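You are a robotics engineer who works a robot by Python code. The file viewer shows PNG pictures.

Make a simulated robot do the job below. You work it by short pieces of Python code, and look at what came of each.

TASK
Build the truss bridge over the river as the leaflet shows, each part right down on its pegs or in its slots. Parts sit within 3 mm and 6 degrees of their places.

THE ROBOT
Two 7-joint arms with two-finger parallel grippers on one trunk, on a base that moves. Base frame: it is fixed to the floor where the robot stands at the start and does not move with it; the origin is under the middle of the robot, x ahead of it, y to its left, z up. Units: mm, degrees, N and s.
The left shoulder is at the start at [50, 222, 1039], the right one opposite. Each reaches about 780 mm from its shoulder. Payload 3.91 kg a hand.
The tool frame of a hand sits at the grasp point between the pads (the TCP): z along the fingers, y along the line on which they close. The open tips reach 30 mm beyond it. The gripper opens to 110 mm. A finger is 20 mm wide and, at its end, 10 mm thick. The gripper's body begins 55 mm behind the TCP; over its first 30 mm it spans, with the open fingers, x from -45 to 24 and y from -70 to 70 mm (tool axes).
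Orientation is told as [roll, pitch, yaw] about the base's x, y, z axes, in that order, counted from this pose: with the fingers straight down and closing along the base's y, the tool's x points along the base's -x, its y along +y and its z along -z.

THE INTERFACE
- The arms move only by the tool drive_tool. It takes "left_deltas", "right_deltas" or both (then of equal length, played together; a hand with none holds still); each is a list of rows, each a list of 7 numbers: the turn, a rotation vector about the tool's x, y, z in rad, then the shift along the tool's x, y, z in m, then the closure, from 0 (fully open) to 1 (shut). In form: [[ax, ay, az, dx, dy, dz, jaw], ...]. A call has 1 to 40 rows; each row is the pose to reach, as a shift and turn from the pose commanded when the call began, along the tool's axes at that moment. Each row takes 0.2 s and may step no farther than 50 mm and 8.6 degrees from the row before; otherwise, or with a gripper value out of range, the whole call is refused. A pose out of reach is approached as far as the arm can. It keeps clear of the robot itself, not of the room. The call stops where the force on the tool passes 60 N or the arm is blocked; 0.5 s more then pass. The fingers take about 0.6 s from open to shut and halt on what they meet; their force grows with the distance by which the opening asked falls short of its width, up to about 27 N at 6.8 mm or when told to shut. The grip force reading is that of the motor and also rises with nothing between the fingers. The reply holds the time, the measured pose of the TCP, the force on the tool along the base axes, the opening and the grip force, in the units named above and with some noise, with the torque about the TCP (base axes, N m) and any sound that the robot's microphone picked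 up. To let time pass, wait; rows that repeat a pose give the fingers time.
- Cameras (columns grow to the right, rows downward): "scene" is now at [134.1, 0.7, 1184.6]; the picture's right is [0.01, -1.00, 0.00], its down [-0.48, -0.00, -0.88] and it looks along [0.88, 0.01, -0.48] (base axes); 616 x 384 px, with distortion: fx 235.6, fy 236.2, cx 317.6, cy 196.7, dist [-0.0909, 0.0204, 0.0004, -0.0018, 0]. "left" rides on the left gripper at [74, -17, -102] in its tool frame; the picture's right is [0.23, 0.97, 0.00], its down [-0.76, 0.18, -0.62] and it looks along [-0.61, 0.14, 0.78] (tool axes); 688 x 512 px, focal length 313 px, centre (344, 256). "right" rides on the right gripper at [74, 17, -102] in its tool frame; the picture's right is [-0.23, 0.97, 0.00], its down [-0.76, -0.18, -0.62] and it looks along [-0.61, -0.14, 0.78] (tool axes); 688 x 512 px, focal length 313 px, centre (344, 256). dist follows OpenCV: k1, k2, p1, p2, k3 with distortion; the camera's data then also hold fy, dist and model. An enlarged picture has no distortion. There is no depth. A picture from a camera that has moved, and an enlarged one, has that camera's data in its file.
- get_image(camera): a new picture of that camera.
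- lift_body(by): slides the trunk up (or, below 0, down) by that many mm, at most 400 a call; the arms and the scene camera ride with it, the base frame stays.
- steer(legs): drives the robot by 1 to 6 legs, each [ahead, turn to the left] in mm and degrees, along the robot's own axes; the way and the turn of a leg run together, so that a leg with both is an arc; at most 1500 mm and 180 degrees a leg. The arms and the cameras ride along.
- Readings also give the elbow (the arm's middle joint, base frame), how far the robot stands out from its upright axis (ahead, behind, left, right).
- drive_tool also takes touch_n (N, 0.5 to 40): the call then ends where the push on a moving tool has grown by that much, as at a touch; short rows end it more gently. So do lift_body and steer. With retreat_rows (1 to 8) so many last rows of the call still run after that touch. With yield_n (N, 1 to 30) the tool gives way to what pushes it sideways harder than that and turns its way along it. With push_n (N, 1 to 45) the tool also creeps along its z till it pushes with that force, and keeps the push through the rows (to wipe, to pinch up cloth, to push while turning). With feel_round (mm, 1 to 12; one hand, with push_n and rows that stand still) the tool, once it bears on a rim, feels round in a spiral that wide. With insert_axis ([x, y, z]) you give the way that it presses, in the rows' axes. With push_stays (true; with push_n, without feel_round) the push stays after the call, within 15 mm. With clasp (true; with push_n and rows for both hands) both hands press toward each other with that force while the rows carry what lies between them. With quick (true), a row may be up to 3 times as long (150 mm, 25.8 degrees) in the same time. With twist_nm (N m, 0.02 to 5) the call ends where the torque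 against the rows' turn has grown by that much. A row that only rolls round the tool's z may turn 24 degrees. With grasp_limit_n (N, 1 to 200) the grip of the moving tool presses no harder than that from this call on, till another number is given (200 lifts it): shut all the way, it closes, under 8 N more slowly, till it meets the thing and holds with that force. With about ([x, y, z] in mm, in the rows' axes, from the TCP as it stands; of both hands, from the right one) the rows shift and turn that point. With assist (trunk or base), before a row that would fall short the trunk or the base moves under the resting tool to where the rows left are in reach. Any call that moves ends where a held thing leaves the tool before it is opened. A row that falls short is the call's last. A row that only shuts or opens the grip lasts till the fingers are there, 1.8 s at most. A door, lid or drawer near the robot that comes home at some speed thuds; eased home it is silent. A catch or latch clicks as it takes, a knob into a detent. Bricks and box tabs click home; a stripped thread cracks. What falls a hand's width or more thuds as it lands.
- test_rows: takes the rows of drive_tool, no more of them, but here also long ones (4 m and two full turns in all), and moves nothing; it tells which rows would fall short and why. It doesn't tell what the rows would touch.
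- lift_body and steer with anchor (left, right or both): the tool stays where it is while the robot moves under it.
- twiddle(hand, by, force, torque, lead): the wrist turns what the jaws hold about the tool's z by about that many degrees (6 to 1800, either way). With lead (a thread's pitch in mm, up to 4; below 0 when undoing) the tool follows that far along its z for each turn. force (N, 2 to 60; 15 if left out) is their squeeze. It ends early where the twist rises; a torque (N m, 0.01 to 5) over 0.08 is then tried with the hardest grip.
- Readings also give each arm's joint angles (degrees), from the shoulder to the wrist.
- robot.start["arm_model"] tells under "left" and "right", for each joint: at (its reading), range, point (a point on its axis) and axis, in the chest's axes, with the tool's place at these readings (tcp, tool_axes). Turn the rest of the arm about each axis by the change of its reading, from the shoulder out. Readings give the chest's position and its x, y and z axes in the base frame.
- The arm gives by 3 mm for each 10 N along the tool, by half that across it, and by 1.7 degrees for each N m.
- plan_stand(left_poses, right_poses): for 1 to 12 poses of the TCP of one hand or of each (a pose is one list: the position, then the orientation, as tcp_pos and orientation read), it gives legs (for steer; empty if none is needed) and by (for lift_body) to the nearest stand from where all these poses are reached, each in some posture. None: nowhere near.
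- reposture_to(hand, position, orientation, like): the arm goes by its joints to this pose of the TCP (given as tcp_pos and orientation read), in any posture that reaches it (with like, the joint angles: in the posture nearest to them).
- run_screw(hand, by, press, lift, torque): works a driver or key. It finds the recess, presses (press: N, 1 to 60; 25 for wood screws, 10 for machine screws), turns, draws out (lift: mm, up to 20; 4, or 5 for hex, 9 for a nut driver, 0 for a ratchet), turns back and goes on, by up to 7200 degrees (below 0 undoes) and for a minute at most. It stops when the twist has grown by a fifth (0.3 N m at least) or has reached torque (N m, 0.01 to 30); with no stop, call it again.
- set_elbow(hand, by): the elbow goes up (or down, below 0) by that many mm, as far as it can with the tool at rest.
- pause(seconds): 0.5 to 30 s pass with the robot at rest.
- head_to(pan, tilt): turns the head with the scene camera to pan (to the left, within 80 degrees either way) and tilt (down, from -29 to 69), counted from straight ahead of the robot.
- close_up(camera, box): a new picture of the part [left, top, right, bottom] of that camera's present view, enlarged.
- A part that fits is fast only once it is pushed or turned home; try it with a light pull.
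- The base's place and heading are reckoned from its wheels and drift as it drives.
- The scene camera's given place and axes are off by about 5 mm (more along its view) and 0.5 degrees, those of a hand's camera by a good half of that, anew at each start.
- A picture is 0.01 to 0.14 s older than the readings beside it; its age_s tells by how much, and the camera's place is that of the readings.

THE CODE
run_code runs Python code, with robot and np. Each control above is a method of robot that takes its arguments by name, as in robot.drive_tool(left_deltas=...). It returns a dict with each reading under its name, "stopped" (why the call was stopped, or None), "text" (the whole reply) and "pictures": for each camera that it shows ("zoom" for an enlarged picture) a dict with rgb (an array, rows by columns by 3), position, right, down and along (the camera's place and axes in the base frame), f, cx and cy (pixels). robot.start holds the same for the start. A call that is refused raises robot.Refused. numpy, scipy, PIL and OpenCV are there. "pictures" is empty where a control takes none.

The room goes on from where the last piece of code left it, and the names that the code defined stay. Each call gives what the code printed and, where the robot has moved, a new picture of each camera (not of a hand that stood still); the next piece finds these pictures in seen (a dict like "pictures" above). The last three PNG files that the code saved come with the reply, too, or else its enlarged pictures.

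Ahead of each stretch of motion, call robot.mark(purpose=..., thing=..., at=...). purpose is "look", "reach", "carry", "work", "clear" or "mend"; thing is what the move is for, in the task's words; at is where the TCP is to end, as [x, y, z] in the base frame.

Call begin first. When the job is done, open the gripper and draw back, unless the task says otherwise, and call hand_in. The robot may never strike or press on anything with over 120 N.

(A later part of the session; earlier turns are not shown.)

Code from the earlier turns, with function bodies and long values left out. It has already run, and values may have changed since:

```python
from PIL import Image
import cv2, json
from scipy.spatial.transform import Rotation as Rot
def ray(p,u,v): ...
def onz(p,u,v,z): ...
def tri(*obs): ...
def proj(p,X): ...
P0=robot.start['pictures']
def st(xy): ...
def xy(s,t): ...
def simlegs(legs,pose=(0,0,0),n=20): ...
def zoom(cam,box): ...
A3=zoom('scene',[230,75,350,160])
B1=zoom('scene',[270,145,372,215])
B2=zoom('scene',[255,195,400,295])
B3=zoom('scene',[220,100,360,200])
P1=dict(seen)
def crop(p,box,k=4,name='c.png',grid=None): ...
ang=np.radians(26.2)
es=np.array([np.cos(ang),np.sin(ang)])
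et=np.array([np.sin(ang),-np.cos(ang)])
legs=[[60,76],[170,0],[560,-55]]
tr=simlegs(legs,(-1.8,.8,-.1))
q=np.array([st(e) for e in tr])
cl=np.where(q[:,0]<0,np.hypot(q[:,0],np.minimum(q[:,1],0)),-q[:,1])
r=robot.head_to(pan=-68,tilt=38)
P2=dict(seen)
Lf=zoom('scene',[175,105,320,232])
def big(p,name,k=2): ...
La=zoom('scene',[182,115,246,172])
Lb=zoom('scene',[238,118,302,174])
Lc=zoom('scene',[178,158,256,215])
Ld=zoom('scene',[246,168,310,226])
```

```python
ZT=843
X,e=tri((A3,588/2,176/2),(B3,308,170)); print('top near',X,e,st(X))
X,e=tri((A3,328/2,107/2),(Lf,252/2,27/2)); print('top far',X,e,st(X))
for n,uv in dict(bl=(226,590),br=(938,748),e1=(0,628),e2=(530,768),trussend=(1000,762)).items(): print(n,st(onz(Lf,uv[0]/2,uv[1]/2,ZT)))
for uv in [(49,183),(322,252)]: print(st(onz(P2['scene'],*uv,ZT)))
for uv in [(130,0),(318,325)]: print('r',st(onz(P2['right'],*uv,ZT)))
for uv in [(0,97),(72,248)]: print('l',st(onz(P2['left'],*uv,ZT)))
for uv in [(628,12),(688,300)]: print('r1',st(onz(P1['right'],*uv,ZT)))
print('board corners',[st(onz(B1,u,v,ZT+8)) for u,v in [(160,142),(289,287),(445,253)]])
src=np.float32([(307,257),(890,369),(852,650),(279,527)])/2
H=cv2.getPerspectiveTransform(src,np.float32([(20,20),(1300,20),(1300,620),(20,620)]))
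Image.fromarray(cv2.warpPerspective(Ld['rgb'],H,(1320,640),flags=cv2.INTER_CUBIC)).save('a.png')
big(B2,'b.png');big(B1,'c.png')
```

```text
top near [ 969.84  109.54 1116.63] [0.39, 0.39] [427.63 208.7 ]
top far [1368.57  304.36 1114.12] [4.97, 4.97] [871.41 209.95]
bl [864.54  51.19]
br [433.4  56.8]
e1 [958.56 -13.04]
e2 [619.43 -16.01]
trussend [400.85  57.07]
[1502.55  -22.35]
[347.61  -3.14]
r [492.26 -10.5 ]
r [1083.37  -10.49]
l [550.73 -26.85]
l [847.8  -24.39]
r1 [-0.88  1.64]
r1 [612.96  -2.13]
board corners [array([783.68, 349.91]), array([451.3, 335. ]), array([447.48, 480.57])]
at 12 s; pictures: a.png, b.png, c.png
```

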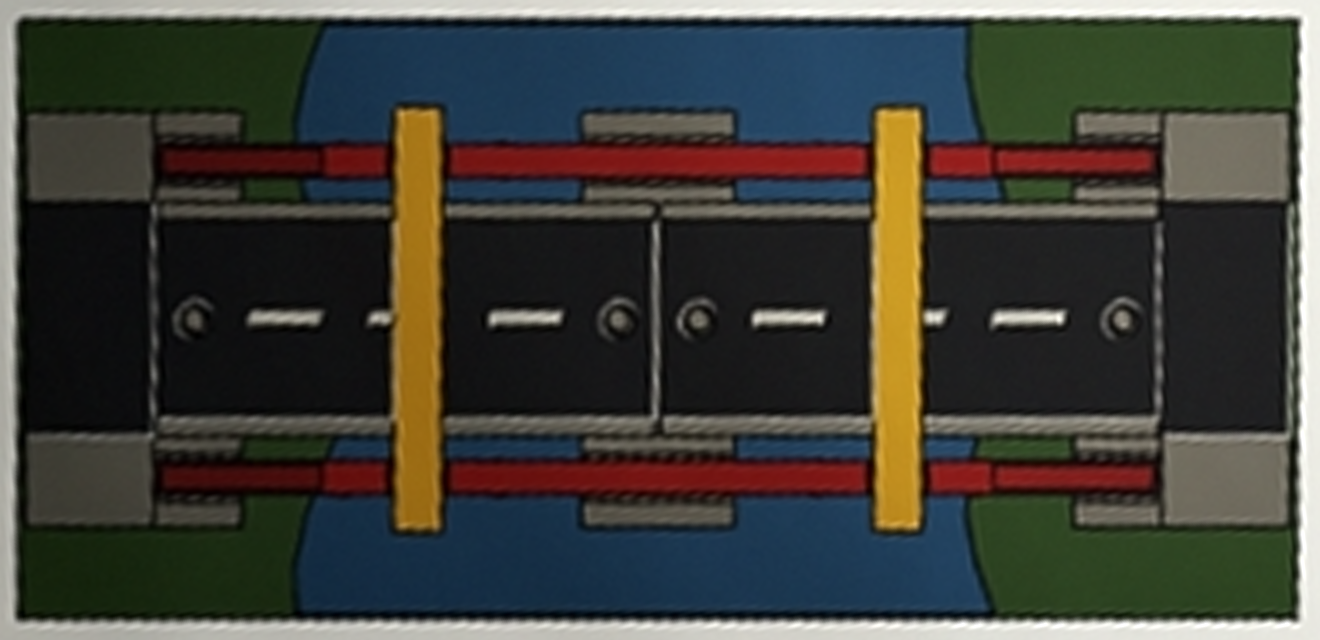

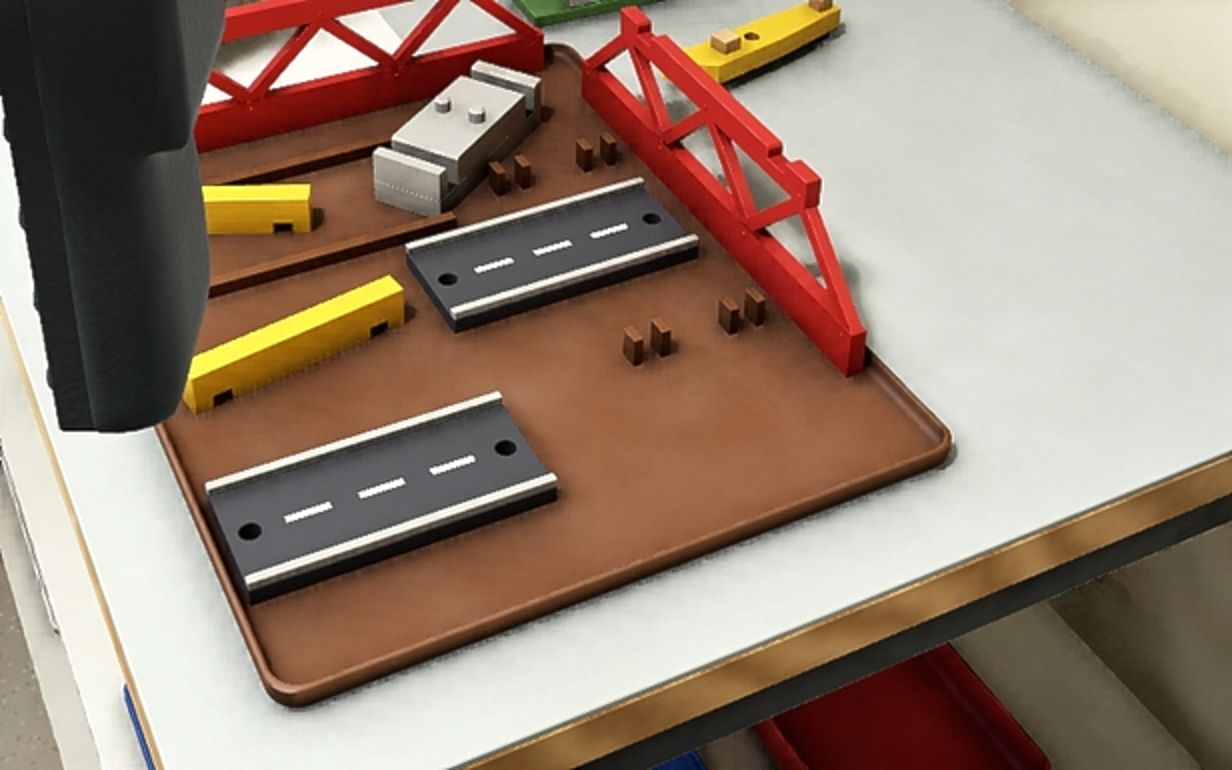

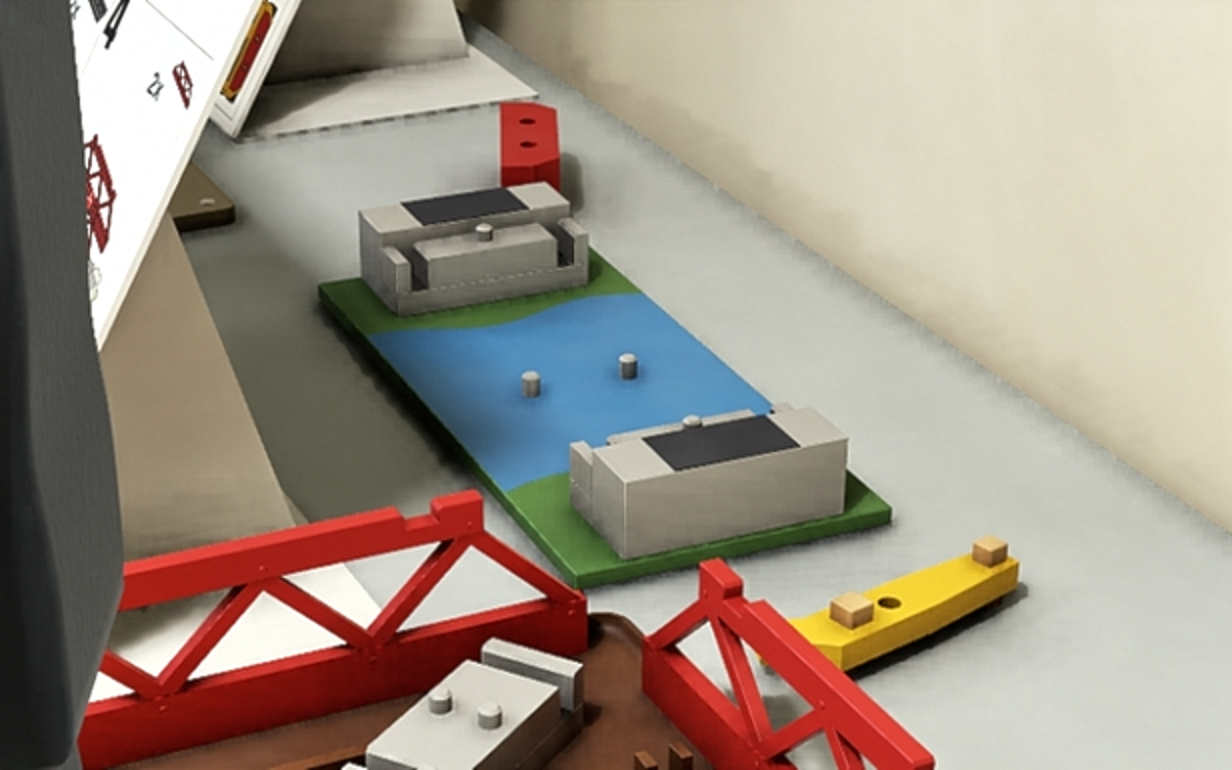

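```python
def b2(u,v,z): return st(onz(B2,u/2,v/2,z))
zt=ZT+3
print('deck1',b2(250,530,zt+8),b2(505,447,zt+8))
print('deck2',b2(448,279,zt+8),b2(651,218,zt+8))
print('pier bottom',b2(375,199,zt),b2(438,216,zt),b2(541,110,zt),'pegs',b2(442,101,zt+38),b2(476,112,zt+38))
print('beam1',b2(197,412,zt),b2(404,322,zt))
print('beam2',b2(205,234,zt),b2(311,232,zt))
print('trussB',b2(848,376,zt),b2(583,102,zt))
print('trussA',b2(195,149,zt),b2(543,68,zt))
def b1(u,v,z): return st(onz(B1,u/2,v/2,z))
print('support foot',b1(298,525,ZT),b1(125,555,ZT),b1(380,612,ZT))
AM=robot.start['arm_model']['right']
LIM=np.array(AM['range'],float)
def fk(q):
    R=np.eye(3);p=np.zeros(3);pts=[];axs=[]
    for i in range(7):
        a=np.array(AM['axis'][i]);a=a/np.linalg.norm(a);c=np.array(AM['point'][i])
        pts.append(R@c+p);axs.append(R@a)
        Ri=Rot.from_rotvec(a*np.radians(q[i]-AM['at'][i])).as_matrix()
        p=R@(c-Ri@c)+p;R=R@Ri
    return R@np.array(AM['tcp'])+p, R@np.array(AM['tool_axes']).T, np.array(pts), np.array(axs)
R0=np.diag([-1.,1,-1])
def Rof(o): return Rot.from_euler('xyz',o,degrees=True).as_matrix()@R0
def oof(R): return Rot.from_matrix(R@R0.T).as_euler('xyz',degrees=True)
cur=robot.get_image(camera='scene'); print(cur.keys())
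for t in (400,430,445,460,475,490):
  for s in (560,620):
    P=xy(s,t)
    r=robot.plan_stand(right_poses=[[P[0],P[1],930,0,0,206]])
    if r['legs']:
        e=simlegs(r['legs'],(436.8,609.1,21.8))[-1]; print(t,r['legs'],r['by'],st(e),e[2]-26.2)
    else: print(t,None)
crop(P0['scene'],(390,10,616,210),5,'a.png')
```

```text
deck1 [127.21  55.76] [126.14 162.98]
deck2 [238.47 186.14] [240.01 293.83]
pier bottom [324.19 183.06] [296.98 205.74] [363.73 294.67] pegs [338.39 226.61] [321.32 237.82]
beam1 [210.04  58.27] [227.68 159.63]
beam2 [332.39  97.91] [311.54 144.84]
trussB [109.44 319.34] [361.18 318.94]
trussA [407.83 114.82] [403.53 315.26]
support foot [555.2  252.74] [561.32 178.41] [470.5  256.17]
dict_keys(['stopped', 'text', 'taken', 'pictures'])
400 [[0.0, -45.0], [212.1, 0.0], [0.0, 45.0]] -100.0 [ 307.94 -313.83] -4.399999999999999
400 [[0.0, -45.0], [212.1, 0.0], [0.0, 60.0]] -100.0 [ 307.94 -313.83] 10.600000000000005
430 None
430 None
445 None
445 None
460 None
460 None
475 None
475 None
490 None
490 None
at 12 s; pictures: scene, a.png
```

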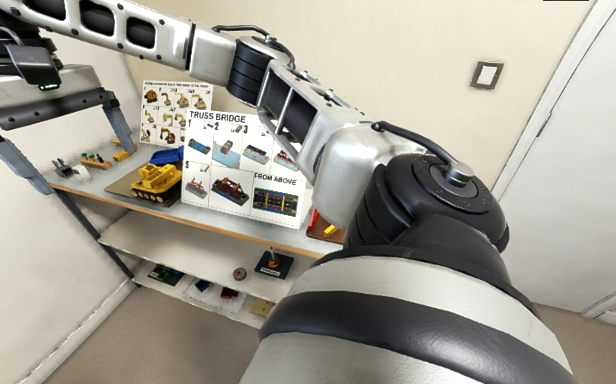

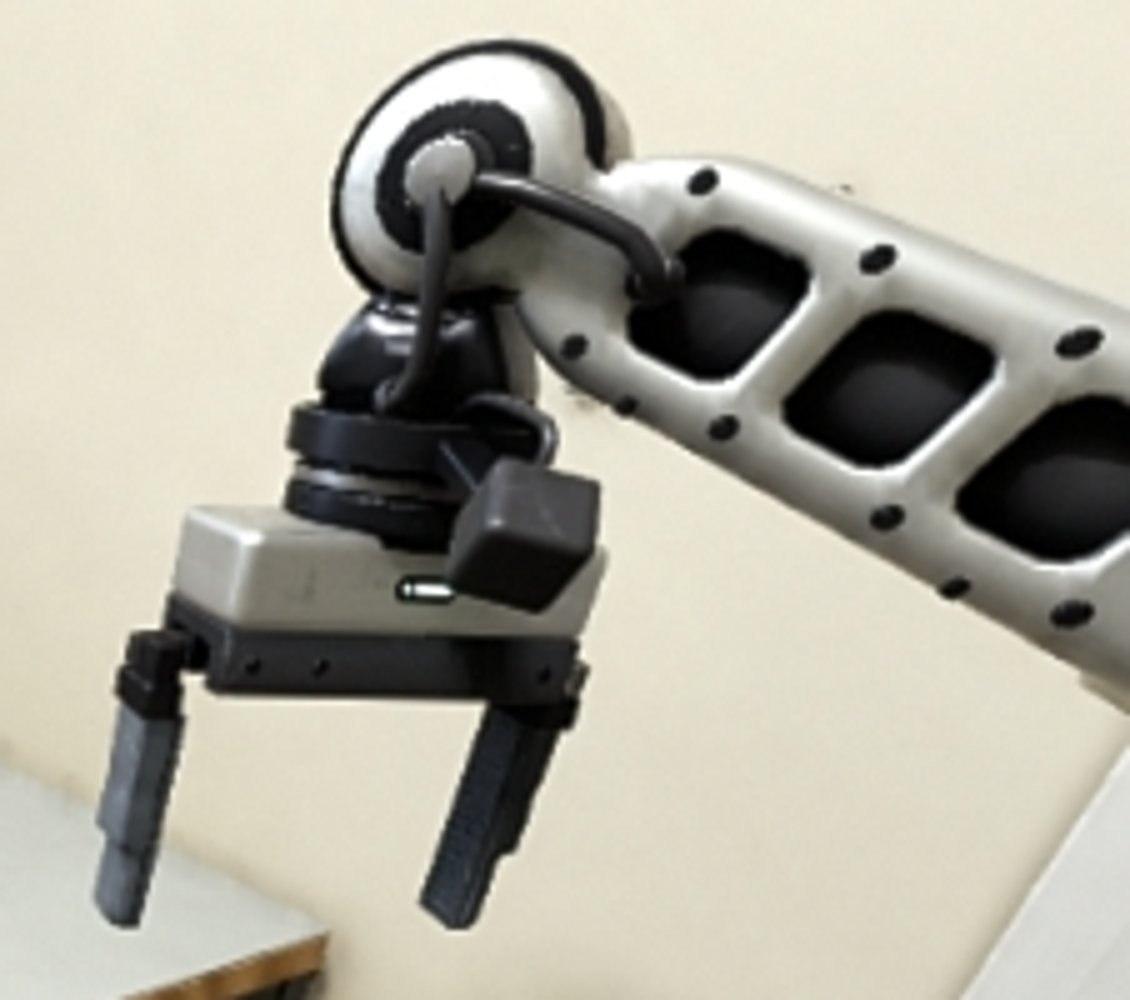

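```python
from scipy.optimize import least_squares
def W(s,t,z): return np.array([*xy(s,t),z])
def Rz(a): return Rot.from_euler('z',a,degrees=True).as_matrix()
def swivel(pts):
    S_,E,Wr=pts[1],pts[3],pts[5]; n=(Wr-S_)/np.linalg.norm(Wr-S_)
    up=np.array([0,0,1.])-n[2]*n; up/=np.linalg.norm(up); rt=np.cross(n,up); e=E-S_
    return np.degrees(np.arctan2(e@up,e@rt))   # 0 = outward (right), 90 = up
def ik(P,R,chest,hd,q0,sw):
    Rc=Rz(hd); p=Rc.T@(P-chest); Rr=Rc.T@R
    def f(q):
        a,b,pts,_=fk(q)
        return np.r_[a-p,200*Rot.from_matrix(b@Rr.T).as_rotvec(),(swivel(pts)-sw)*1.0]
    s=least_squares(f,q0,max_nfev=60); pts=fk(s.x)[2]@Rc.T+chest
    return s.x,np.linalg.norm(s.fun),pts
LEAF=np.array([W(s,55+154*k-10,843+273*k) for s in np.linspace(428,871,45) for k in np.linspace(0,1,20)])
def segd(a,b,Q):
    d=b-a;k=np.clip((Q-a)@d/(d@d),0,1);return np.linalg.norm(Q-a-k[:,None]*d,axis=1).min()
qn=np.array([102.7,39.2,-76.1,81.3,-83.0,113.0,-135.2]); print(swivel(fk(qn)[2]))
poses=dict(pier=(330,225,885,-240),pierP=(603,392,890,-270),deck1=(127,100,878,-270),deckfar=(666,392,912,-180),trA=(405,200,920,-270),trfar=(603,432,935,-180),trB=(235,310,920,-180),beam=(325,95,880,-240),beamfar=(663,392,970,-270),hi=(450,380,1050,-220))
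for (rs,rt,h) in [(500,-325,-15),(540,-325,-25)]:
    print(rs,rt,h)
    for sw in (20,55,80):
      for n,(s,t,z,ps) in poses.items():
        q,e,pts=ik(W(s,t,z),Rof([0,0,ps+26.2]),W(rs,rt,1225),26.2+h,np.array([100,90,-76,50,-130,80,0]),sw)
        print(sw,n,q.round(0),round(e,1),'LIM' if ((q<LIM[:,0])|(q>LIM[:,1])).any() else '',round(segd(pts[1],pts[3],LEAF)),round(segd(pts[3],pts[5],LEAF)),round(pts[3][2]))
```

```text
-10.811067376287093
500 -325 -15
20 pier [  90.  149. -120.  105.  -98.   61.    3.] 0.0 LIM 277 107 1216
20 pierP [ -8.  86. -17.  62. -81.  66.  45.] 0.0  79 65 1195
20 deck1 [  92.  177. -119.   90.  -92.   62.  -11.] 0.0 LIM 312 307 1206
20 deckfar [ 72.  81. -96.  57. -79.  69. -41.] 0.0  87 77 1203
20 trA [  84.  145. -114.  119. -100.   63.   51.] 0.0  273 24 1242
20 trfar [ 70.  85. -92.  49. -76.  72. -54.] 0.0  92 87 1208
20 trB [  90.  140. -114.   73.  -82.   67.  -84.] 0.0  255 199 1219
20 beam [  89.  172. -127.  127. -114.   61.    6.] 0.0 LIM 312 124 1216
20 beamfar [ 302.   97. -323.   62.  -76.   74.   50.] 0.0 LIM 121 113 1237
20 hi [ 62. 120. -80.  78. -73.  79. -17.] 0.0  213 167 1291
55 pier [  60.  134. -123.  105.  -75.   33.    1.] 0.0  262 106 1313
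55 pierP [-49. 104.  -6.  62. -46.  50.  36.] 0.0  139 104 1256
55 deck1 [  73.  162. -141.   90.  -62.   37.  -19.] 0.0 LIM 312 306 1292
55 deckfar [-62. 111.   8.  57. -44.  54. -50.] 0.0  143 110 1259
55 trA [  47.  133. -108.  119.  -83.   33.   52.] 0.0  268 24 1351
55 trfar [-55. 106.   1.  49. -41.  60. -62.] 0.0  140 122 1256
55 trB [  65.  130. -125.   73.  -48.   48.  -94.] 0.0  247 193 1292
55 beam [  65.  151. -136.  127. -110.   31.   22.] 0.0 LIM 302 124 1319
55 beamfar [-42. 114.  -9.  62. -42.  58.  40.] 0.0  180 146 1300
55 hi [ 22. 125. -74.  78. -41.  60. -30.] 0.0  251 195 1371
80 pier [  33.  124. -118.  104.  -34.   16.  -27.] 0.0  243 97 1346
80 pierP [-57. 116. -20.  62. -14.  43.  21.] 0.0  160 110 1277
80 deck1 [  63.  147. -154.   90.  -23.   25.  -44.] 0.0 LIM 297 298 1322
80 deckfar [ 117.   57. -193.   57.  -13.   48.  -64.] 0.0 LIM 163 115 1279
80 trA [ 15. 129. -97. 119. -49.  12.  29.] 0.0  263 23 1388
80 trfar [-59. 116. -18.  49. -12.  55. -73.] 0.0  156 131 1273
80 trB [  45.  122. -129.   73.  -15.   40. -113.] 0.0  230 181 1318
80 beam [  46.  135. -136.  127. -129.   11.   53.] 0.0  275 124 1355
80 beamfar [-49. 126. -24.  62. -13.  52.  26.] 0.0  202 151 1322
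80 hi [ -3. 130. -74.  78. -13.  53. -47.] 0.0  264 203 1399
540 -325 -25
20 pier [  90.  138. -119.  103.  -97.   61.    2.] 0.0  279 107 1216
20 pierP [ 246.  101. -272.   60.  -81.   66.   44.] 0.0 LIM 78 62 1193
20 deck1 [  92.  166. -119.   89.  -92.   62.  -11.] 0.0 LIM 316 307 1205
20 deckfar [  81.   70. -105.   55.  -78.   69.  -43.] 0.0  85 74 1201
20 trA [  83.  134. -112.  118.  -99.   63.   50.] 0.0  275 24 1242
20 trfar [  82.   74. -105.   46.  -76.   73.  -55.] 0.0  90 84 1206
20 trB [  90.  130. -114.   71.  -82.   67.  -85.] 0.0  255 198 1218
20 beam [  89.  161. -126.  126. -113.   61.    6.] 0.0 LIM 316 124 1217
20 beamfar [ 282.  107. -302.   60.  -76.   74.   49.] 0.0 LIM 120 110 1236
20 hi [ 49. 111. -66.  77. -73.  79. -18.] 0.0  212 165 1289
55 pier [  53.  125. -114.  103.  -74.   34.   -1.] 0.0  263 106 1312
55 pierP [-67. 113.  13.  60. -46.  50.  35.] 0.0 LIM 136 100 1253
55 deck1 [  72.  152. -137.   89.  -62.   37.  -19.] 0.0 LIM 316 306 1291
55 deckfar [ 108.   60. -161.   55.  -43.   55.  -51.] 0.0 LIM 139 107 1255
55 trA [ 38. 126. -96. 118. -82.  33.  51.] 0.0  270 24 1350
55 trfar [-71. 115.  17.  46. -40.  61. -63.] 0.0 LIM 135 117 1251
55 trB [  58.  121. -117.   71.  -48.   49.  -95.] 0.0  247 192 1289
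55 beam [  62.  142. -130.  126. -109.   31.   22.] 0.0  305 124 1320
55 beamfar [-56. 122.   7.  60. -42.  59.  39.] 0.0  178 143 1296
55 hi [  7. 122. -56.  77. -41.  61. -30.] 0.0  251 193 1368
80 pier [  18.  119. -100.  103.  -33.   17.  -28.] 0.0  244 97 1345
80 pierP [-67. 125. -10.  60. -14.  44.  20.] 0.0 LIM 157 107 1273
80 deck1 [  59.  138. -148.   89.  -22.   25.  -44.] 0.0 LIM 300 297 1320
80 deckfar [ 110.   48. -185.   55.  -13.   50.  -64.] 0.0 LIM 159 111 1274
80 trA [  2. 127. -81. 118. -46.  13.  26.] 0.0  265 23 1387
80 trfar [-69. 125.  -8.  46. -12.  57. -74.] 0.0 LIM 150 125 1267
80 trB [  30.  115. -112.   71.  -15.   41. -113.] 0.0  229 179 1314
80 beam [  37.  128. -124.  126. -125.   10.   50.] 0.0  278 124 1355
80 beamfar [-57. 134. -14.  60. -12.  53.  25.] 0.0  200 148 1318
80 hi [-15. 130. -58.  77. -12.  53. -47.] 0.0  264 202 1396
at 12 s; pictures: none, as the robot has not moved
```

```python
robot.mark(purpose='look',thing='the gap between the base and the bench',at=[975,582,1192])
r=robot.head_to(pan=-20,tilt=66); print(r['head pan, tilt'])
```

```text
[-20.0, 66.1]
at 14 s; pictures: scene
```

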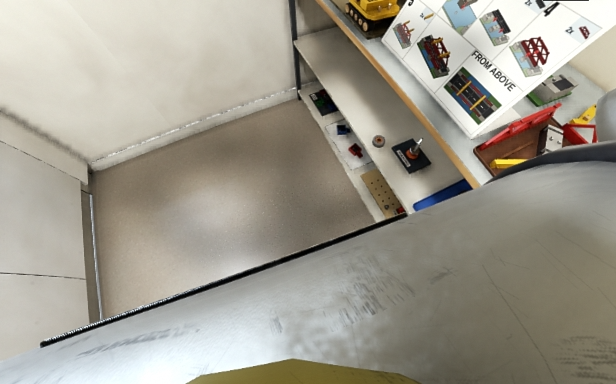

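```python
P3=dict(seen)
C1=zoom('scene',[490,0,610,85]); C2=zoom('scene',[465,65,616,180]); big(C1,'a.png'); big(C2,'b.png')
print(P3['scene']['position'])
for uv in [(316,0),(400,92),(480,183)]: print(st(onz(P3['scene'],*uv,ZT)))
res=set()
import itertools,time
t0=time.time()
for hand,s,t,ps in itertools.product(['right','left'],[0,100,200,300,400,600],[250,320,380,420,450,480],[-270,-90]):
    if time.time()-t0>100: print('cut',hand,s); break
    P=xy(s,t)
    r=robot.plan_stand(**{hand+'_poses':[[P[0],P[1],1000,0,0,(ps+26+180)%360-180]]})
    if r['legs']:
        e=simlegs(r['legs'],(436.8,609.1,21.8))[-1]; res.add((round(e[2]-26.2),round(st(e)[1]),round(st(e)[0]),r['by'],hand,t))
for x in sorted(res): print(x)
```

```text
[ 536.7  627.  1302. ]
[1184.66  -32.82]
[644.95 -23.96]
[329.07  -8.51]
(-94, -320, 233, 0.0, 'left', 250)
(-94, -314, 308, 0.0, 'left', 250)
(-94, 163, -331, 0.0, 'left', 450)
(-94, 238, -337, 0.0, 'left', 380)
(-94, 238, -337, 0.0, 'left', 420)
(-94, 238, -337, 0.0, 'left', 450)
(-94, 238, -337, 0.0, 'left', 480)
(-64, 89, -325, 0.0, 'left', 250)
(-64, 163, -331, 0.0, 'left', 320)
(-64, 163, -331, 0.0, 'left', 420)
(-64, 163, -331, 0.0, 'left', 450)
(-64, 238, -337, 0.0, 'left', 320)
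(-64, 238, -337, 0.0, 'left', 380)
(-64, 238, -337, 0.0, 'left', 420)
(-64, 238, -337, 0.0, 'left', 480)
(-34, 238, -337, 0.0, 'left', 320)
(-34, 238, -337, 0.0, 'left', 380)
(-34, 238, -337, 0.0, 'left', 420)
(-34, 238, -337, 0.0, 'left', 450)
(-34, 238, -337, 0.0, 'left', 480)
(-19, -360, 688, 0.0, 'right', 420)
(-19, 89, -325, 0.0, 'left', 250)
(-19, 163, -331, 0.0, 'left', 320)
(-19, 238, -337, 0.0, 'left', 250)
(-19, 238, -337, 0.0, 'left', 380)
(-19, 238, -337, 0.0, 'left', 420)
(-19, 238, -337, 0.0, 'left', 450)
(-4, -400, 164, 0.0, 'right', 250)
(-4, -331, 84, 0.0, 'right', 380)
(-4, -325, 158, 0.0, 'right', 320)
(-4, -325, 158, 0.0, 'right', 380)
(-4, -325, 158, 0.0, 'right', 420)
(-4, -314, 308, 0.0, 'right', 250)
(-4, -314, 308, 0.0, 'right', 380)
(-4, -314, 308, 0.0, 'right', 420)
(-4, -314, 308, 0.0, 'right', 450)
(-4, -273, -146, 0.0, 'right', 380)
(-4, -273, -146, 0.0, 'right', 420)
(-4, -136, -308, 0.0, 'right', 450)
(-4, -61, -313, 0.0, 'right', 420)
(-4, -61, -313, 0.0, 'right', 480)
(-4, 14, -319, 0.0, 'right', 450)
(-4, 14, -319, 0.0, 'right', 480)
(-4, 89, -325, 0.0, 'left', 250)
(-4, 163, -331, 0.0, 'left', 320)
(-4, 238, -337, 0.0, 'left', 380)
(11, -314, 308, 0.0, 'right', 320)
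(11, -314, 308, 0.0, 'right', 380)
(11, 89, -325, 0.0, 'right', 450)
(11, 89, -325, 0.0, 'right', 480)
(56, 238, -337, 0.0, 'right', 480)
at 14 s; pictures: scene, a.png, b.png
```

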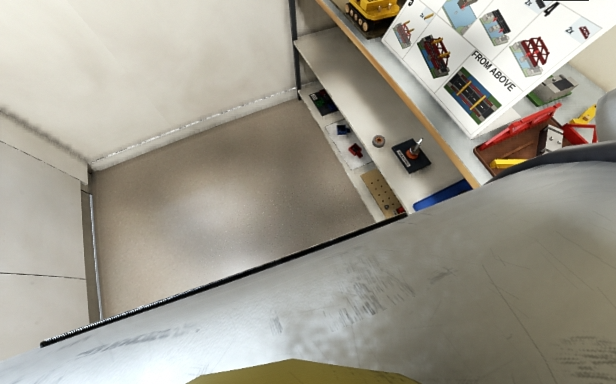

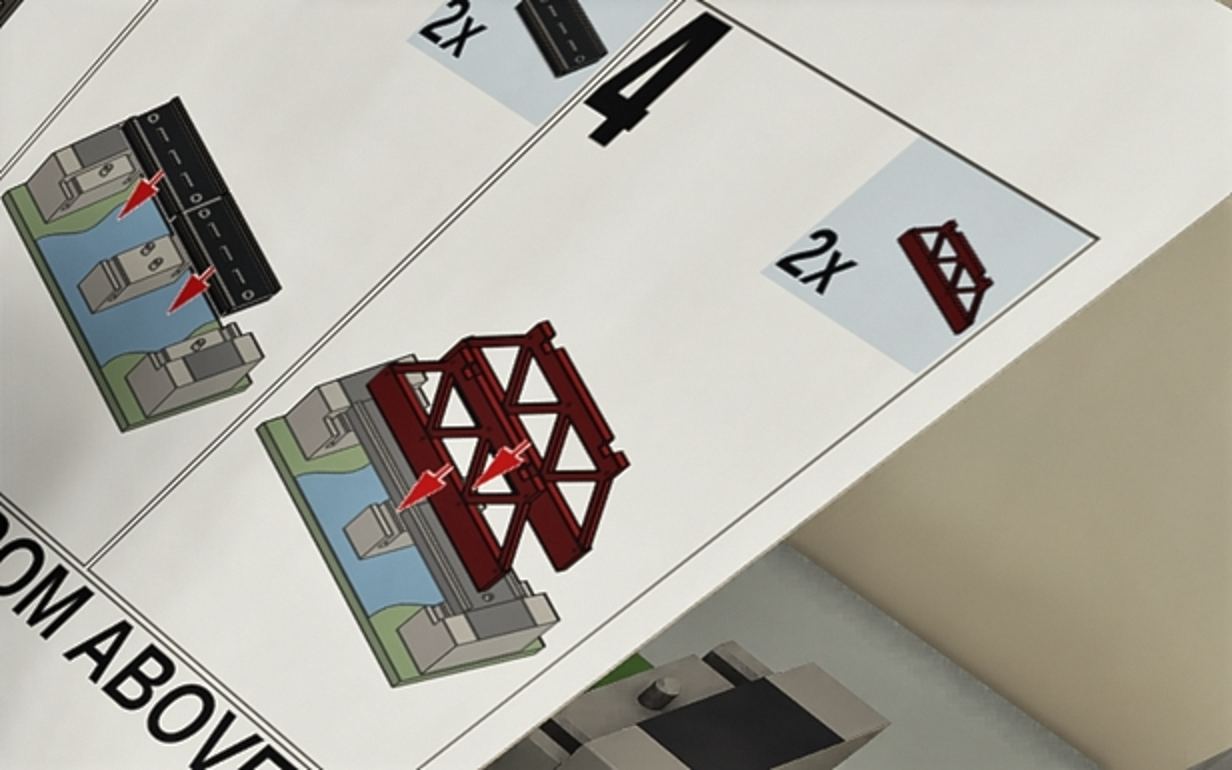

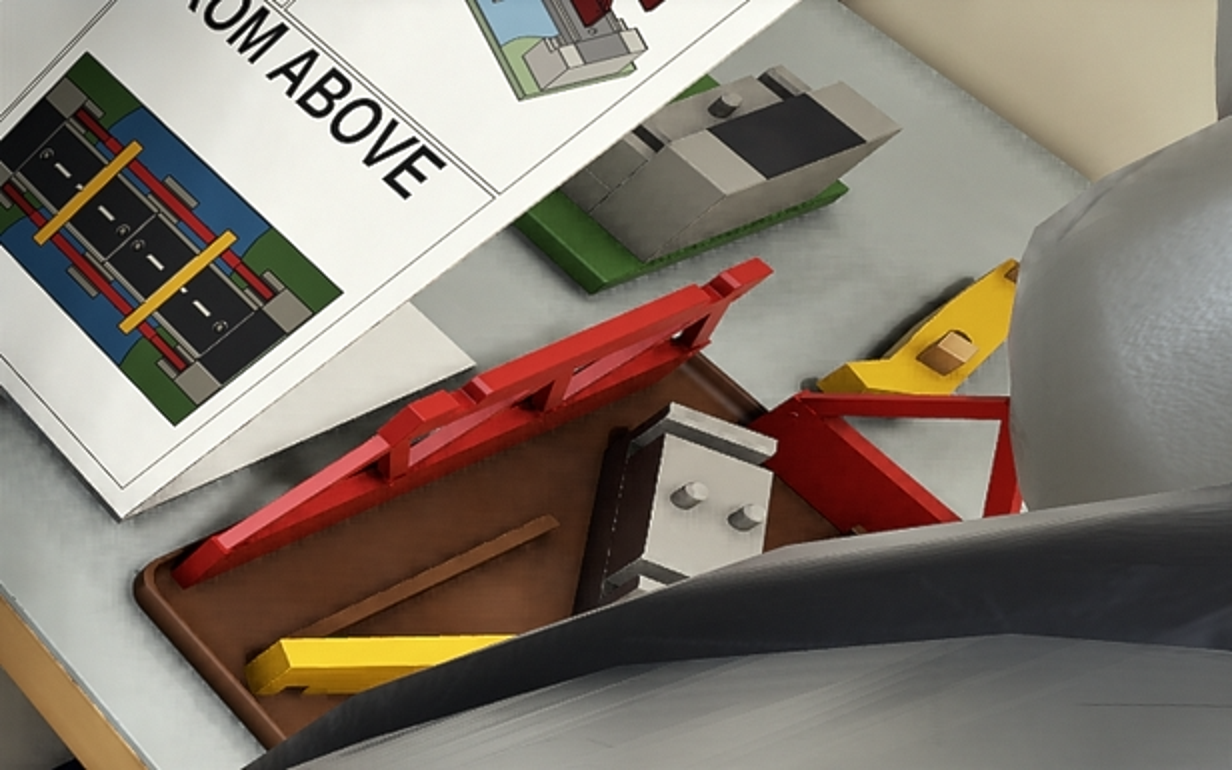

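```python
def c2(u,v,z): return st(onz(C2,u/2,v/2,z))
print('board corners',c2(603,284,ZT+8),c2(849,188,ZT+8),'leaf corner',c2(118,520,ZT),'truss end',c2(183,590,zt),'foot',c2(475,366,ZT))
def ik1(P,R,chest,hd,q0,j1):
    Rc=Rz(hd); p=Rc.T@(P-chest); Rr=Rc.T@R
    def f(q):
        a,b,pts,_=fk(q)
        return np.r_[a-p,200*Rot.from_matrix(b@Rr.T).as_rotvec(),(q[0]-j1)*.02]
    s=least_squares(f,np.clip(q0,LIM[:,0]+4,LIM[:,1]-4),bounds=(LIM[:,0]+3,LIM[:,1]-3),max_nfev=100); pts=fk(s.x)[2]@Rc.T+chest
    return s.x,np.linalg.norm(s.fun[:6]),pts
poses=dict(pier=(330,215,885,-240),deck1=(127,100,878,-270),trB=(235,310,920,-180),beam=(325,90,880,-290),beam1=(220,100,880,-260),pierP=(603,385,890,-270),deckfar=(666,385,912,-180),trfar=(603,425,935,-180),beamfar=(663,385,970,-270))
LEAF=np.array([W(s,55+154*k-15,843+273*k) for s in np.linspace(428,871,45) for k in np.linspace(0,1,20)])
for (rs,rt,h) in [(545,-325,-39),(580,-325,-39),(540,-325,-30)]:
    print(rs,rt,h)
    for j1 in (90,110):
      for n,(s,t,z,ps) in poses.items():
        q,e,pts=ik1(W(s,t,z),Rof([0,0,ps+26.2]),W(rs,rt,1238),26.2+h,np.array([90,60 if s>500 else 130,-100,60,-80,70,0]),j1)
        print(j1,n,q.round(0),round(e,1),round(swivel(pts)),round(segd(pts[1],pts[3],LEAF)),round(segd(pts[3],pts[5],LEAF)),round(pts[3][2]))
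```

```text
board corners [444.97 319.76] [441.74 467.08] leaf corner [435.07  52.63] truss end [396.48  50.  ] foot [436.1  245.91]
545 -325 -39
90 pier [  90.  116. -122.  104.  -99.   59.   12.] 0.0 22 293 105 1227
90 deck1 [  83.  144. -126.   96.  -88.   50.    0.] 0.0 34 334 307 1254
90 trB [  90.  110. -116.   73.  -82.   65.  -78.] 0.0 22 275 209 1229
90 beam [  90.  136. -130.  128. -117.   59.   70.] 0.0 22 328 124 1225
90 beam1 [  86.  144. -125.  113. -104.   55.   13.] 0.0 26 334 216 1241
90 pierP [  90.   50. -137.   47.  -54.   58.   37.] 0.0 45 109 79 1223
90 deckfar [  88.   40. -135.   36.  -51.   64.  -52.] 0.0 44 105 78 1218
90 trfar [  88.   43. -140.   26.  -42.   69.  -65.] 0.0 50 102 86 1216
90 beamfar [  90.   48. -112.   45.  -74.   75.   45.] 0.0 20 116 103 1230
110 pier [ 110.  123. -130.  104. -107.   71.    9.] 0.0 6 294 105 1174
110 deck1 [  83.  144. -126.   96.  -88.   50.    0.] 0.0 34 334 307 1254
110 trB [ 110.  114. -123.   73.  -93.   74.  -77.] 0.0 7 273 209 1192
110 beam [ 102.  144. -132.  128. -120.   71.   64.] 0.0 7 330 124 1175
110 beam1 [  86.  144. -125.  113. -104.   55.   13.] 0.0 26 334 216 1241
110 pierP [  92.   48. -144.   47.  -47.   56.   36.] 0.0 50 115 82 1230
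110 deckfar [  91.   38. -144.   36.  -42.   62.  -54.] 0.0 52 112 81 1224
110 trfar [  89.   42. -144.   26.  -38.   68.  -65.] 0.0 54 104 87 1217
110 beamfar [ 101.   42. -144.   45.  -48.   66.   40.] 0.0 47 151 124 1265
580 -325 -39
90 pier [  90.  120. -122.  101.  -97.   59.    5.] 0.0 22 289 105 1227
90 deck1 [  85.  144. -126.   88.  -83.   51.   -9.] 0.0 33 334 307 1246
90 trB [  90.  110. -118.   67.  -78.   65.  -85.] 0.0 24 259 198 1229
90 beam [  90.  141. -128.  124. -114.   59.   61.] 0.0 21 330 124 1226
90 beam1 [  83.  144. -125.  107.  -97.   51.    5.] 0.0 31 334 216 1253
90 pierP [  90.   57. -133.   52.  -60.   58.   38.] 0.0 40 110 79 1224
90 deckfar [  90.   48. -130.   45.  -59.   63.  -50.] 0.0 38 111 85 1225
90 trfar [  90.   51. -133.   35.  -53.   67.  -63.] 0.0 41 110 94 1224
90 beamfar [  90.   55. -109.   52.  -78.   75.   46.] 0.0 18 117 104 1231
110 pier [ 110.  128. -127.  101. -107.   72.    1.] 0.0 4 288 105 1169
110 deck1 [  85.  144. -126.   88.  -83.   51.   -9.] 0.0 33 334 307 1246
110 trB [ 110.  115. -122.   67.  -92.   74.  -84.] 0.0 7 256 198 1191
110 beam [  94.  144. -129.  124. -115.   63.   58.] 0.0 16 331 124 1208
110 beam1 [  83.  144. -125.  107.  -97.   51.    5.] 0.0 31 334 216 1253
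110 pierP [  94.   54. -144.   52.  -51.   55.   35.] 0.0 48 121 86 1236
110 deckfar [  94.   45. -144.   45.  -47.   59.  -53.] 0.0 50 124 92 1238
110 trfar [  93.   49. -144.   35.  -43.   65.  -65.] 0.0 51 118 100 1232
110 beamfar [ 104.   49. -144.   52.  -53.   64.   41.] 0.0 43 158 129 1273
540 -325 -30
90 pier [  90.  130. -123.  105.  -99.   59.    7.] 0.0 22 285 105 1227
90 deck1 [  70.  144. -137.   92.  -64.   34.  -14.] 0.0 57 321 306 1302
90 trB [  90.  122. -116.   72.  -81.   65.  -82.] 0.0 22 262 204 1229
90 beam [  79.  144. -130.  127. -115.   48.   69.] 0.0 35 317 124 1268
90 beam1 [  68.  144. -132.  110.  -89.   33.    9.] 0.0 52 321 216 1311
90 pierP [  90.   68. -129.   57.  -66.   58.   43.] 0.0 36 109 85 1225
90 deckfar [  90.   59. -126.   51.  -65.   63.  -45.] 0.0 34 110 91 1226
90 trfar [  90.   64. -124.   43.  -63.   68.  -56.] 0.0 32 111 100 1227
90 beamfar [  90.   66. -108.   57.  -80.   75.   50.] 0.0 16 116 107 1232
110 pier [ 110.  140. -123.  105. -110.   75.    2.] 0.0 0 283 105 1154
110 deck1 [  70.  144. -137.   92.  -64.   34.  -14.] 0.0 57 321 306 1302
110 trB [ 110.  128. -115.   72.  -99.   78.  -82.] 0.0 0 256 201 1173
110 beam [  79.  144. -130.  127. -115.   48.   69.] 0.0 35 317 124 1268
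110 beam1 [  68.  144. -132.  110.  -89.   33.    9.] 0.0 52 321 216 1311
110 pierP [  97.   64. -144.   57.  -57.   54.   40.] 0.0 45 124 93 1240
110 deckfar [  97.   55. -144.   51.  -52.   58.  -48.] 0.0 47 128 101 1244
110 trfar [  98.   60. -144.   43.  -49.   63.  -60.] 0.0 46 127 112 1243
110 beamfar [ 108.   59. -144.   57.  -59.   65.   46.] 0.0 38 157 133 1273
at 14 s; pictures: none, as the robot has not moved
```

```python
def f(x):
    e=simlegs([[x[0],-27.6],[x[1],0]],(436.8,609.1,21.8))[-1]; return st(e)-np.array([555,-327])
x=least_squares(f,[300,100]).x; print(x)
robot.mark(purpose='reach',thing='the pier on the tray',at=list(W(850,122,1220)))
r=robot.lift_body(by=28)
r=robot.steer(legs=[[float(x[0]),-27.6],[float(x[1]),0]]); print(r['text'])
last=r
e=r['robot x, y, heading']; print(st(e),e[2]-26.2)
```

```text
[332.98  84.67]
time: 18.0
left_tcp_pos: [1115.8, 710.5, 1301.7]
left_orientation: [-0.1, 0.1, -6.0]
left_wrist_force: [0.5, -0.2, 0.3]
left_torque: [0.03, 0.03, -0.03]
left_width: 110.0
left_grasp_force: 0.0
left_joint angles: [123.4, 32.4, -70.6, 113.6, 133.2, -108.7, 93.8]
left_elbow: [1146.7, 978.1, 1387.0]
right_tcp_pos: [1307.2, 368.5, 1219.6]
right_orientation: [0.1, 0.0, -6.1]
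right_wrist_force: [0.4, 0.0, -0.3]
right_torque: [-0.01, 0.03, 0.04]
right_width: 110.2
right_grasp_force: 0.1
right_joint angles: [102.7, 39.2, -76.2, 81.3, -83.0, 112.9, -135.2]
right_elbow: [1087.6, 219.8, 1295.9]
trunk travel left (down, up): [-479.0, 4.0]
robot x, y, heading: [843.8, 640.9, -5.9]
stands out: [536.0, 293.0, 431.0, 464.0]
chest position: [847.0, 643.4, 1236.8]
chest axes: [[0.9944, -0.1061, -0.0008], [0.1061, 0.9944, 0.0], [0.0008, -0.0001, 1.0]]
head pan, tilt: [-20.0, 66.1]
[ 549.14 -323.71] -32.1
at 18 s; pictures: scene, right, left
```

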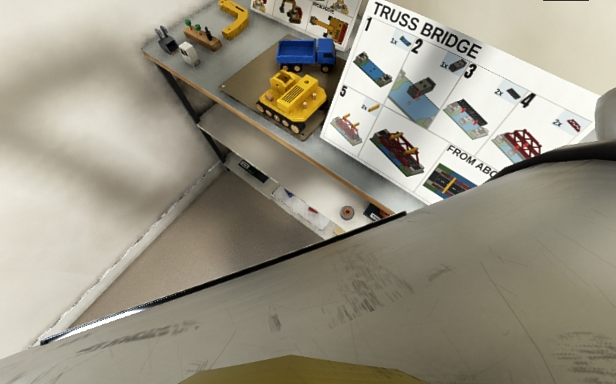

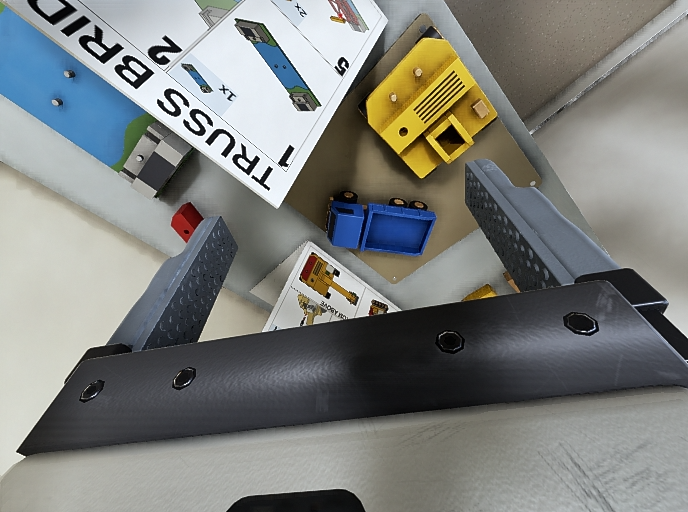

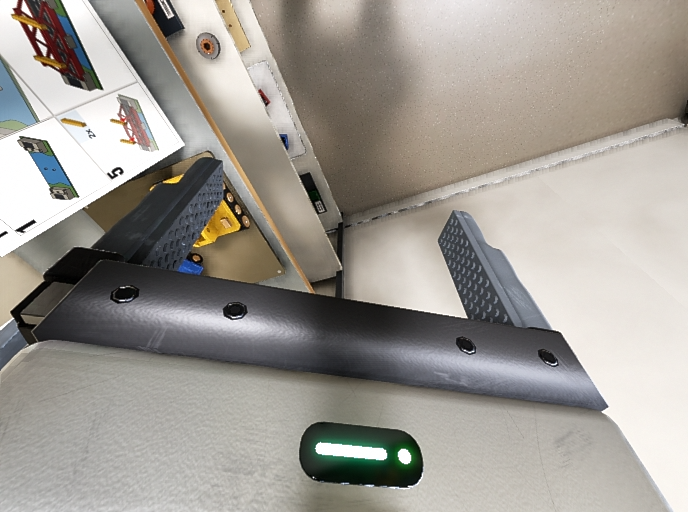

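```python
P4=dict(seen)
for i in range(4):
    g=robot.get_image(camera='right'); p=g['pictures']['right']; print(p['position'],np.array2string(p['along'],precision=4),np.array2string(p['right'],precision=4),p['f'],p['cx'],p['cy'])
print(g['text'],g['taken'])
X,e=tri((P4['right'],277,208),(P4['scene'],372,-2)); print('leaf top far',st(X),X[2],e)
X,e=tri((P4['right'],388,20),(P4['scene'],321,137),(P4['left'],184,146)); print('leaf bottom far',st(X),X[2],e)
print('top edge',st(onz(P4['right'],277,208,1116)),st(onz(P4['right'],0,0,1116)))
for uv in [(68,74),(56,102)]: print(st(onz(P4['right'],*uv,ZT+18)))
D1=zoom('right',[35,55,185,190]); print({k:v for k,v in D1.items() if k!='rgb'})
print(robot.test_rows(right_deltas=[[0,0,0,0,0,0,0]]))
```

```text
[1236.9  394.9 1322. ] [ 0.5882 -0.2061 -0.782 ] [ 0.3285  0.9445 -0.0018] 313.0 344.0 256.0
[1236.9  394.9 1322. ] [ 0.5882 -0.2061 -0.782 ] [ 0.3285  0.9445 -0.0018] 313.0 344.0 256.0
[1236.9  394.9 1322. ] [ 0.5882 -0.2061 -0.782 ] [ 0.3285  0.9445 -0.0018] 313.0 344.0 256.0
[1236.9  394.9 1322. ] [ 0.5882 -0.2061 -0.782 ] [ 0.3285  0.9445 -0.0018] 313.0 344.0 256.0
taken 
leaf top far [842.37 191.94] 1111.9009055631768 [1.4, 1.4]
leaf bottom far [841.58  41.95] 855.5631794601321 [3.15, 3.6, 3.9]
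top edge [840.22 190.28] [666.21 192.27]
[587.23 369.39]
[585.95 417.24]
{'position': array([1236.9,  394.9, 1322. ]), 'right': array([ 0.33,  0.94, -0.  ]), 'down': array([ 0.74, -0.26,  0.62]), 'along': array([ 0.59, -0.21, -0.78]), 'f': 1187.2, 'cx': 1231.5, 'cy': 762.3, 'age_s': 0.024}
{'stopped': None, 'text': 'every row is in reach', 'every row is in reach': '', 'pictures': {}}
at 18 s; pictures: scene, 205_zoom.png
```

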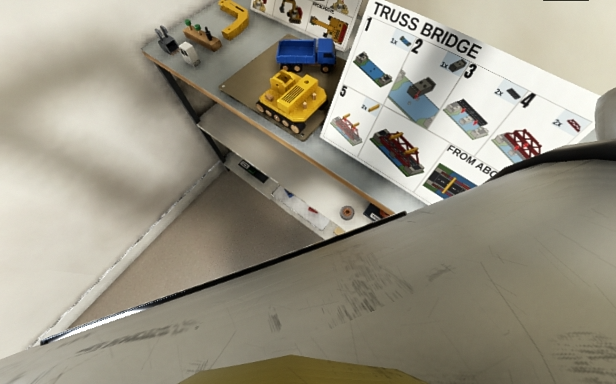

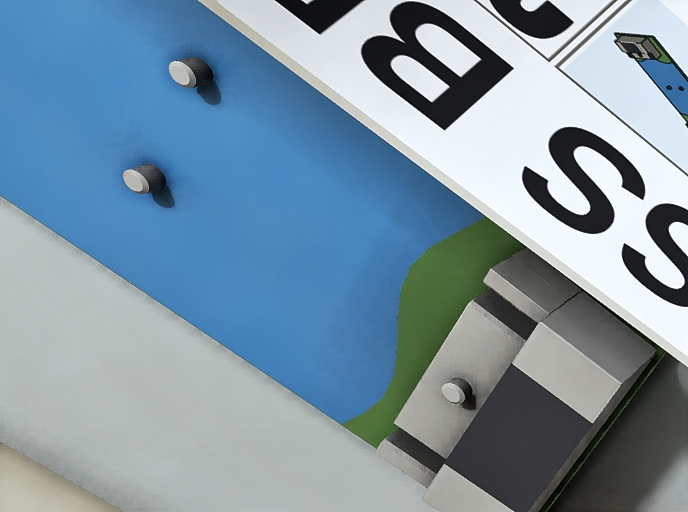

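```python
np.set_printoptions(precision=4)
def camR(p): 
    M=np.array([p['right'],p['down'],p['along']]).T; u,_,vt=np.linalg.svd(M); return u@vt
rd=[([487.8,-223.3,1022.6],[-0.1,0,-0.1],P0),([486.8,-223.4,1190.9],[-0.1,0,-0.2],P1),([974.8,581.9,1192.4],[0,-0.1,21.7],P2),([1307.2,368.5,1219.6],[0.1,0,-6.1],P4)]
for p,o,P in rd:
    R=Rof(o); c=P['right']; l=P['left']
    print(R.T@(c['position']-p),R.T@c['along'],R.T@c['right'],'| l in r',camR(c).T@(l['position']-c['position']),camR(c).T@l['along'])
    print(c['position'])
a,b,pts,_=fk(AM['at']); print(a,b)
np.set_printoptions(precision=2)
```

```text
[  72.5285   16.0966 -101.3282] [-0.6067 -0.1399  0.7824] [-0.2258  0.9742 -0.0009] | l in r [ 227.6764 -172.4672 -243.695 ] [ 0.2757 -0.0516  0.9599]
[ 415.3 -206.9 1123.9]
[  71.7565   15.8693 -103.3279] [-0.6084 -0.1386  0.7814] [-0.2243  0.9746 -0.0017] | l in r [ 229.1764 -171.1226 -243.4873] [ 0.2753 -0.0534  0.9598]
[ 415.1 -207.1 1294.2]
[  71.9402   17.2906 -101.7257] [-0.606  -0.1428  0.7826] [-0.2296  0.9733 -0.0002] | l in r [ 227.4452 -174.4707 -244.6759] [ 0.273  -0.0537  0.9605]
[ 901.4  571.3 1294. ]
[  72.7073   18.9589 -102.3671] [-0.6068 -0.1438  0.7818] [-0.2263  0.9741  0.0035] | l in r [ 226.6042 -170.4653 -242.9026] [ 0.2749 -0.0511  0.9602]
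[1236.9  394.9 1322. ]
[ 487.5 -223.5  -17.2] [[-1.      0.0005  0.0006]
 [ 0.0005  1.      0.0003]
 [-0.0006  0.0003 -1.    ]]
at 18 s; pictures: none, as the robot has not moved
```

```python
from scipy.interpolate import CubicSpline, PchipInterpolator
BA=26.2
def Rpsi(ps): return Rof([0,0,ps+BA])
cmd=dict(P=np.array([1308.,369.4,1219.8]),R=Rof([0.0,0.0,-6.1]),jaw=0.0)
LOG=[]
def jawof(w): return float(np.clip(1-w/110,0,1))
def rows_of(Ps,Rs,Js):
    return [[*map(float,Rot.from_matrix(cmd['R'].T@R).as_rotvec()),*map(float,cmd['R'].T@(P-cmd['P'])/1000),float(np.clip(j,0,1))] for P,R,j in zip(Ps,Rs,Js)]
def plan(wps,step=40,astep=7.5,ease=True):
    # wps: list of (P,R,jaw); a smooth path from the commanded pose
    P=[cmd['P']]+[np.array(w[0],float) for w in wps]; R=[cmd['R']]+[w[1] for w in wps]; J=[cmd['jaw']]+[w[2] for w in wps]
    rv=[Rot.from_matrix(R[i+1]@R[i].T).as_rotvec() for i in range(len(wps))]
    d=[max(np.linalg.norm(P[i+1]-P[i])/step,np.degrees(np.linalg.norm(rv[i]))/astep,1e-3) for i in range(len(wps))]
    u=np.r_[0,np.cumsum(d)]
    B=np.array([[*es,0],[*et,0],[0,0,1]])
    sp=PchipInterpolator(u,np.array(P)@B.T)
    n=max(1,int(np.ceil(u[-1]))+(1 if ease else 0))
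    while True:
        v=np.ones(n)
        if ease and n>=3: v[0]=v[-1]=.5
        uu=np.cumsum(v)/v.sum()*u[-1]
        Ps=sp(uu)@B; Rs=[]
        for x in uu:
            i=min(np.searchsorted(u,x-1e-9)-1,len(wps)-1); Rs.append(Rot.from_rotvec(rv[i]*(x-u[i])/d[i]).as_matrix()@R[i])
        if np.linalg.norm(np.diff(np.vstack([P[0],Ps]),axis=0),axis=1).max()<49: break
        n+=1
    return Ps,Rs,np.interp(uu,u,J)
def show(r):
    p=np.array(r['right_tcp_pos']);o=r['right_orientation'];e=np.array(r['right_elbow'])
    Wr=p-190*Rof(o)[:,2]
    print('stop:',r['stopped'],'| t',r['time'],'| tcp',st(p),p[2],'ori',o,'psi',round(o[2]-BA,1),'| err',p-cmd['P'],'| F',r['right_wrist_force'],'T',r['right_torque'],'| w',r['right_width'],r['right_grasp_force'])
    print('   q',r['right_joint angles'],'elbow',st(e),e[2],'chest',r['chest position'],'forearm-leaflet',round(segd(e,Wr,LEAF)))
    known=('time','left_','right_','trunk','robot x','stands','chest','head')
    ex=[l for l in r['text'].split('\n') if l and not l.startswith(known)]
    if ex: print('   ',ex)
def go(wps,step=40,astep=7.5,ease=True,test=False,hold=0,**kw):
    global last
    Ps,Rs,Js=plan(wps,step,astep,ease); rows=rows_of(Ps,Rs,Js); rows+= [rows[-1]]*hold
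    if test: print(len(rows),robot.test_rows(right_deltas=rows)['text']); return Ps,Rs
    r=robot.drive_tool(right_deltas=rows,**kw); last=r; LOG.append(r)
    cmd.update(P=Ps[-1],R=Rs[-1],jaw=float(Js[-1]))
    show(r)
    if r['stopped'] or 'push_n' in kw or 'yield_n' in kw: cmd.update(P=np.array(r['right_tcp_pos'],float))
    return r
LEAF=np.array([W(s,42+149*k,843+273*k) for s in np.linspace(408,845,45) for k in np.linspace(0,1,20)])
VIEW={}
def reg(name,pics): VIEW[name]=dict(r=last,cmd=dict(cmd),pics=pics)
reg('v0',[P4['right'],D1])
wps=[(W(720,255,1190),Rpsi(-62),0),(W(590,335,1130),Rpsi(-98),0)]
go(wps,test=True)
robot.mark(purpose='reach',thing='the pier',at=list(W(316,216,890)))
r=go(wps)
```

```text
11 every row is in reach
stop: None | t 20.7 | tcp [588.71 334.71] 1129.5 ori [0.2, 0.1, -71.9] psi -98.1 | err [-1.29 -0.31 -0.5 ] | F [0.5, 0.2, 0.0] T [0.05, 0.0, -0.04] | w 110.2 0.0
   q [104.7, 83.2, -90.7, 82.6, -90.0, 103.9, -114.7] elbow [360.1  167.16] 1248.1 chest [846.9, 643.5, 1236.6] forearm-leaflet 141
    ["right joints allow a turn about the tool's z of: [280.0, -50.0]"]
at 21 s; pictures: scene, right
```

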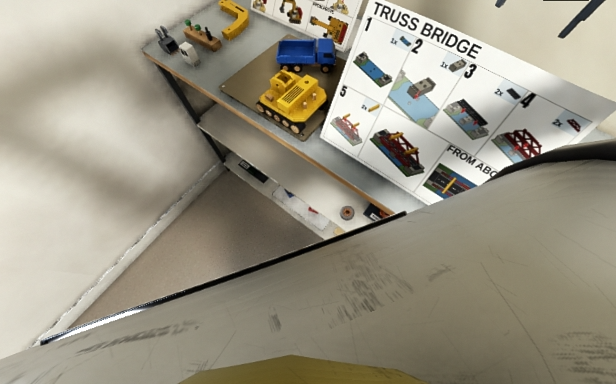

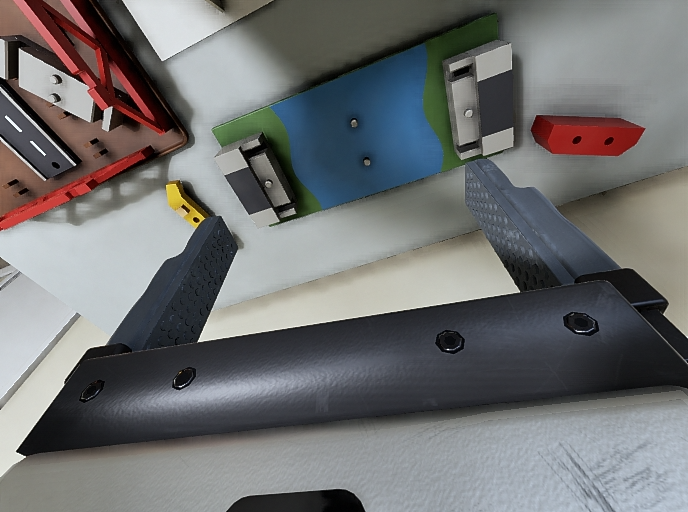

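```python
def zc(u,v,k=6,cam='right'):
    w,h=(688,512) if cam!='scene' else (616,384)
    a,b=w/k/2,h/k/2; u=min(max(u,a),w-a); v=min(max(v,b),h-b)
    return zoom(cam,[u-a,v-b,u+a,v+b])
V1=seen['right']
E1=zc(258,178,4.5);E2=zc(360,142,6);E3=zc(478,90,3.2);E4=zc(75,85,4); EF1=zc(205,245,6); EF2=zc(495,185,6)
reg('v1',[V1,E1,E2,E3,E4])
big(E1,'a.png');big(E2,'b.png');big(E3,'c.png')
print([(p['f'],p['cx'],p['cy'],p['rgb'].shape) for p in (E1,E2,E3)])
```

```text
[(1408.3, 730.9, 606.9, (512, 688, 3)), (1876.7, 248.1, 939.5, (512, 688, 3)), (1001.7, -84.8, 787.2, (512, 688, 3))]
at 21 s; pictures: a.png, b.png, c.png
```

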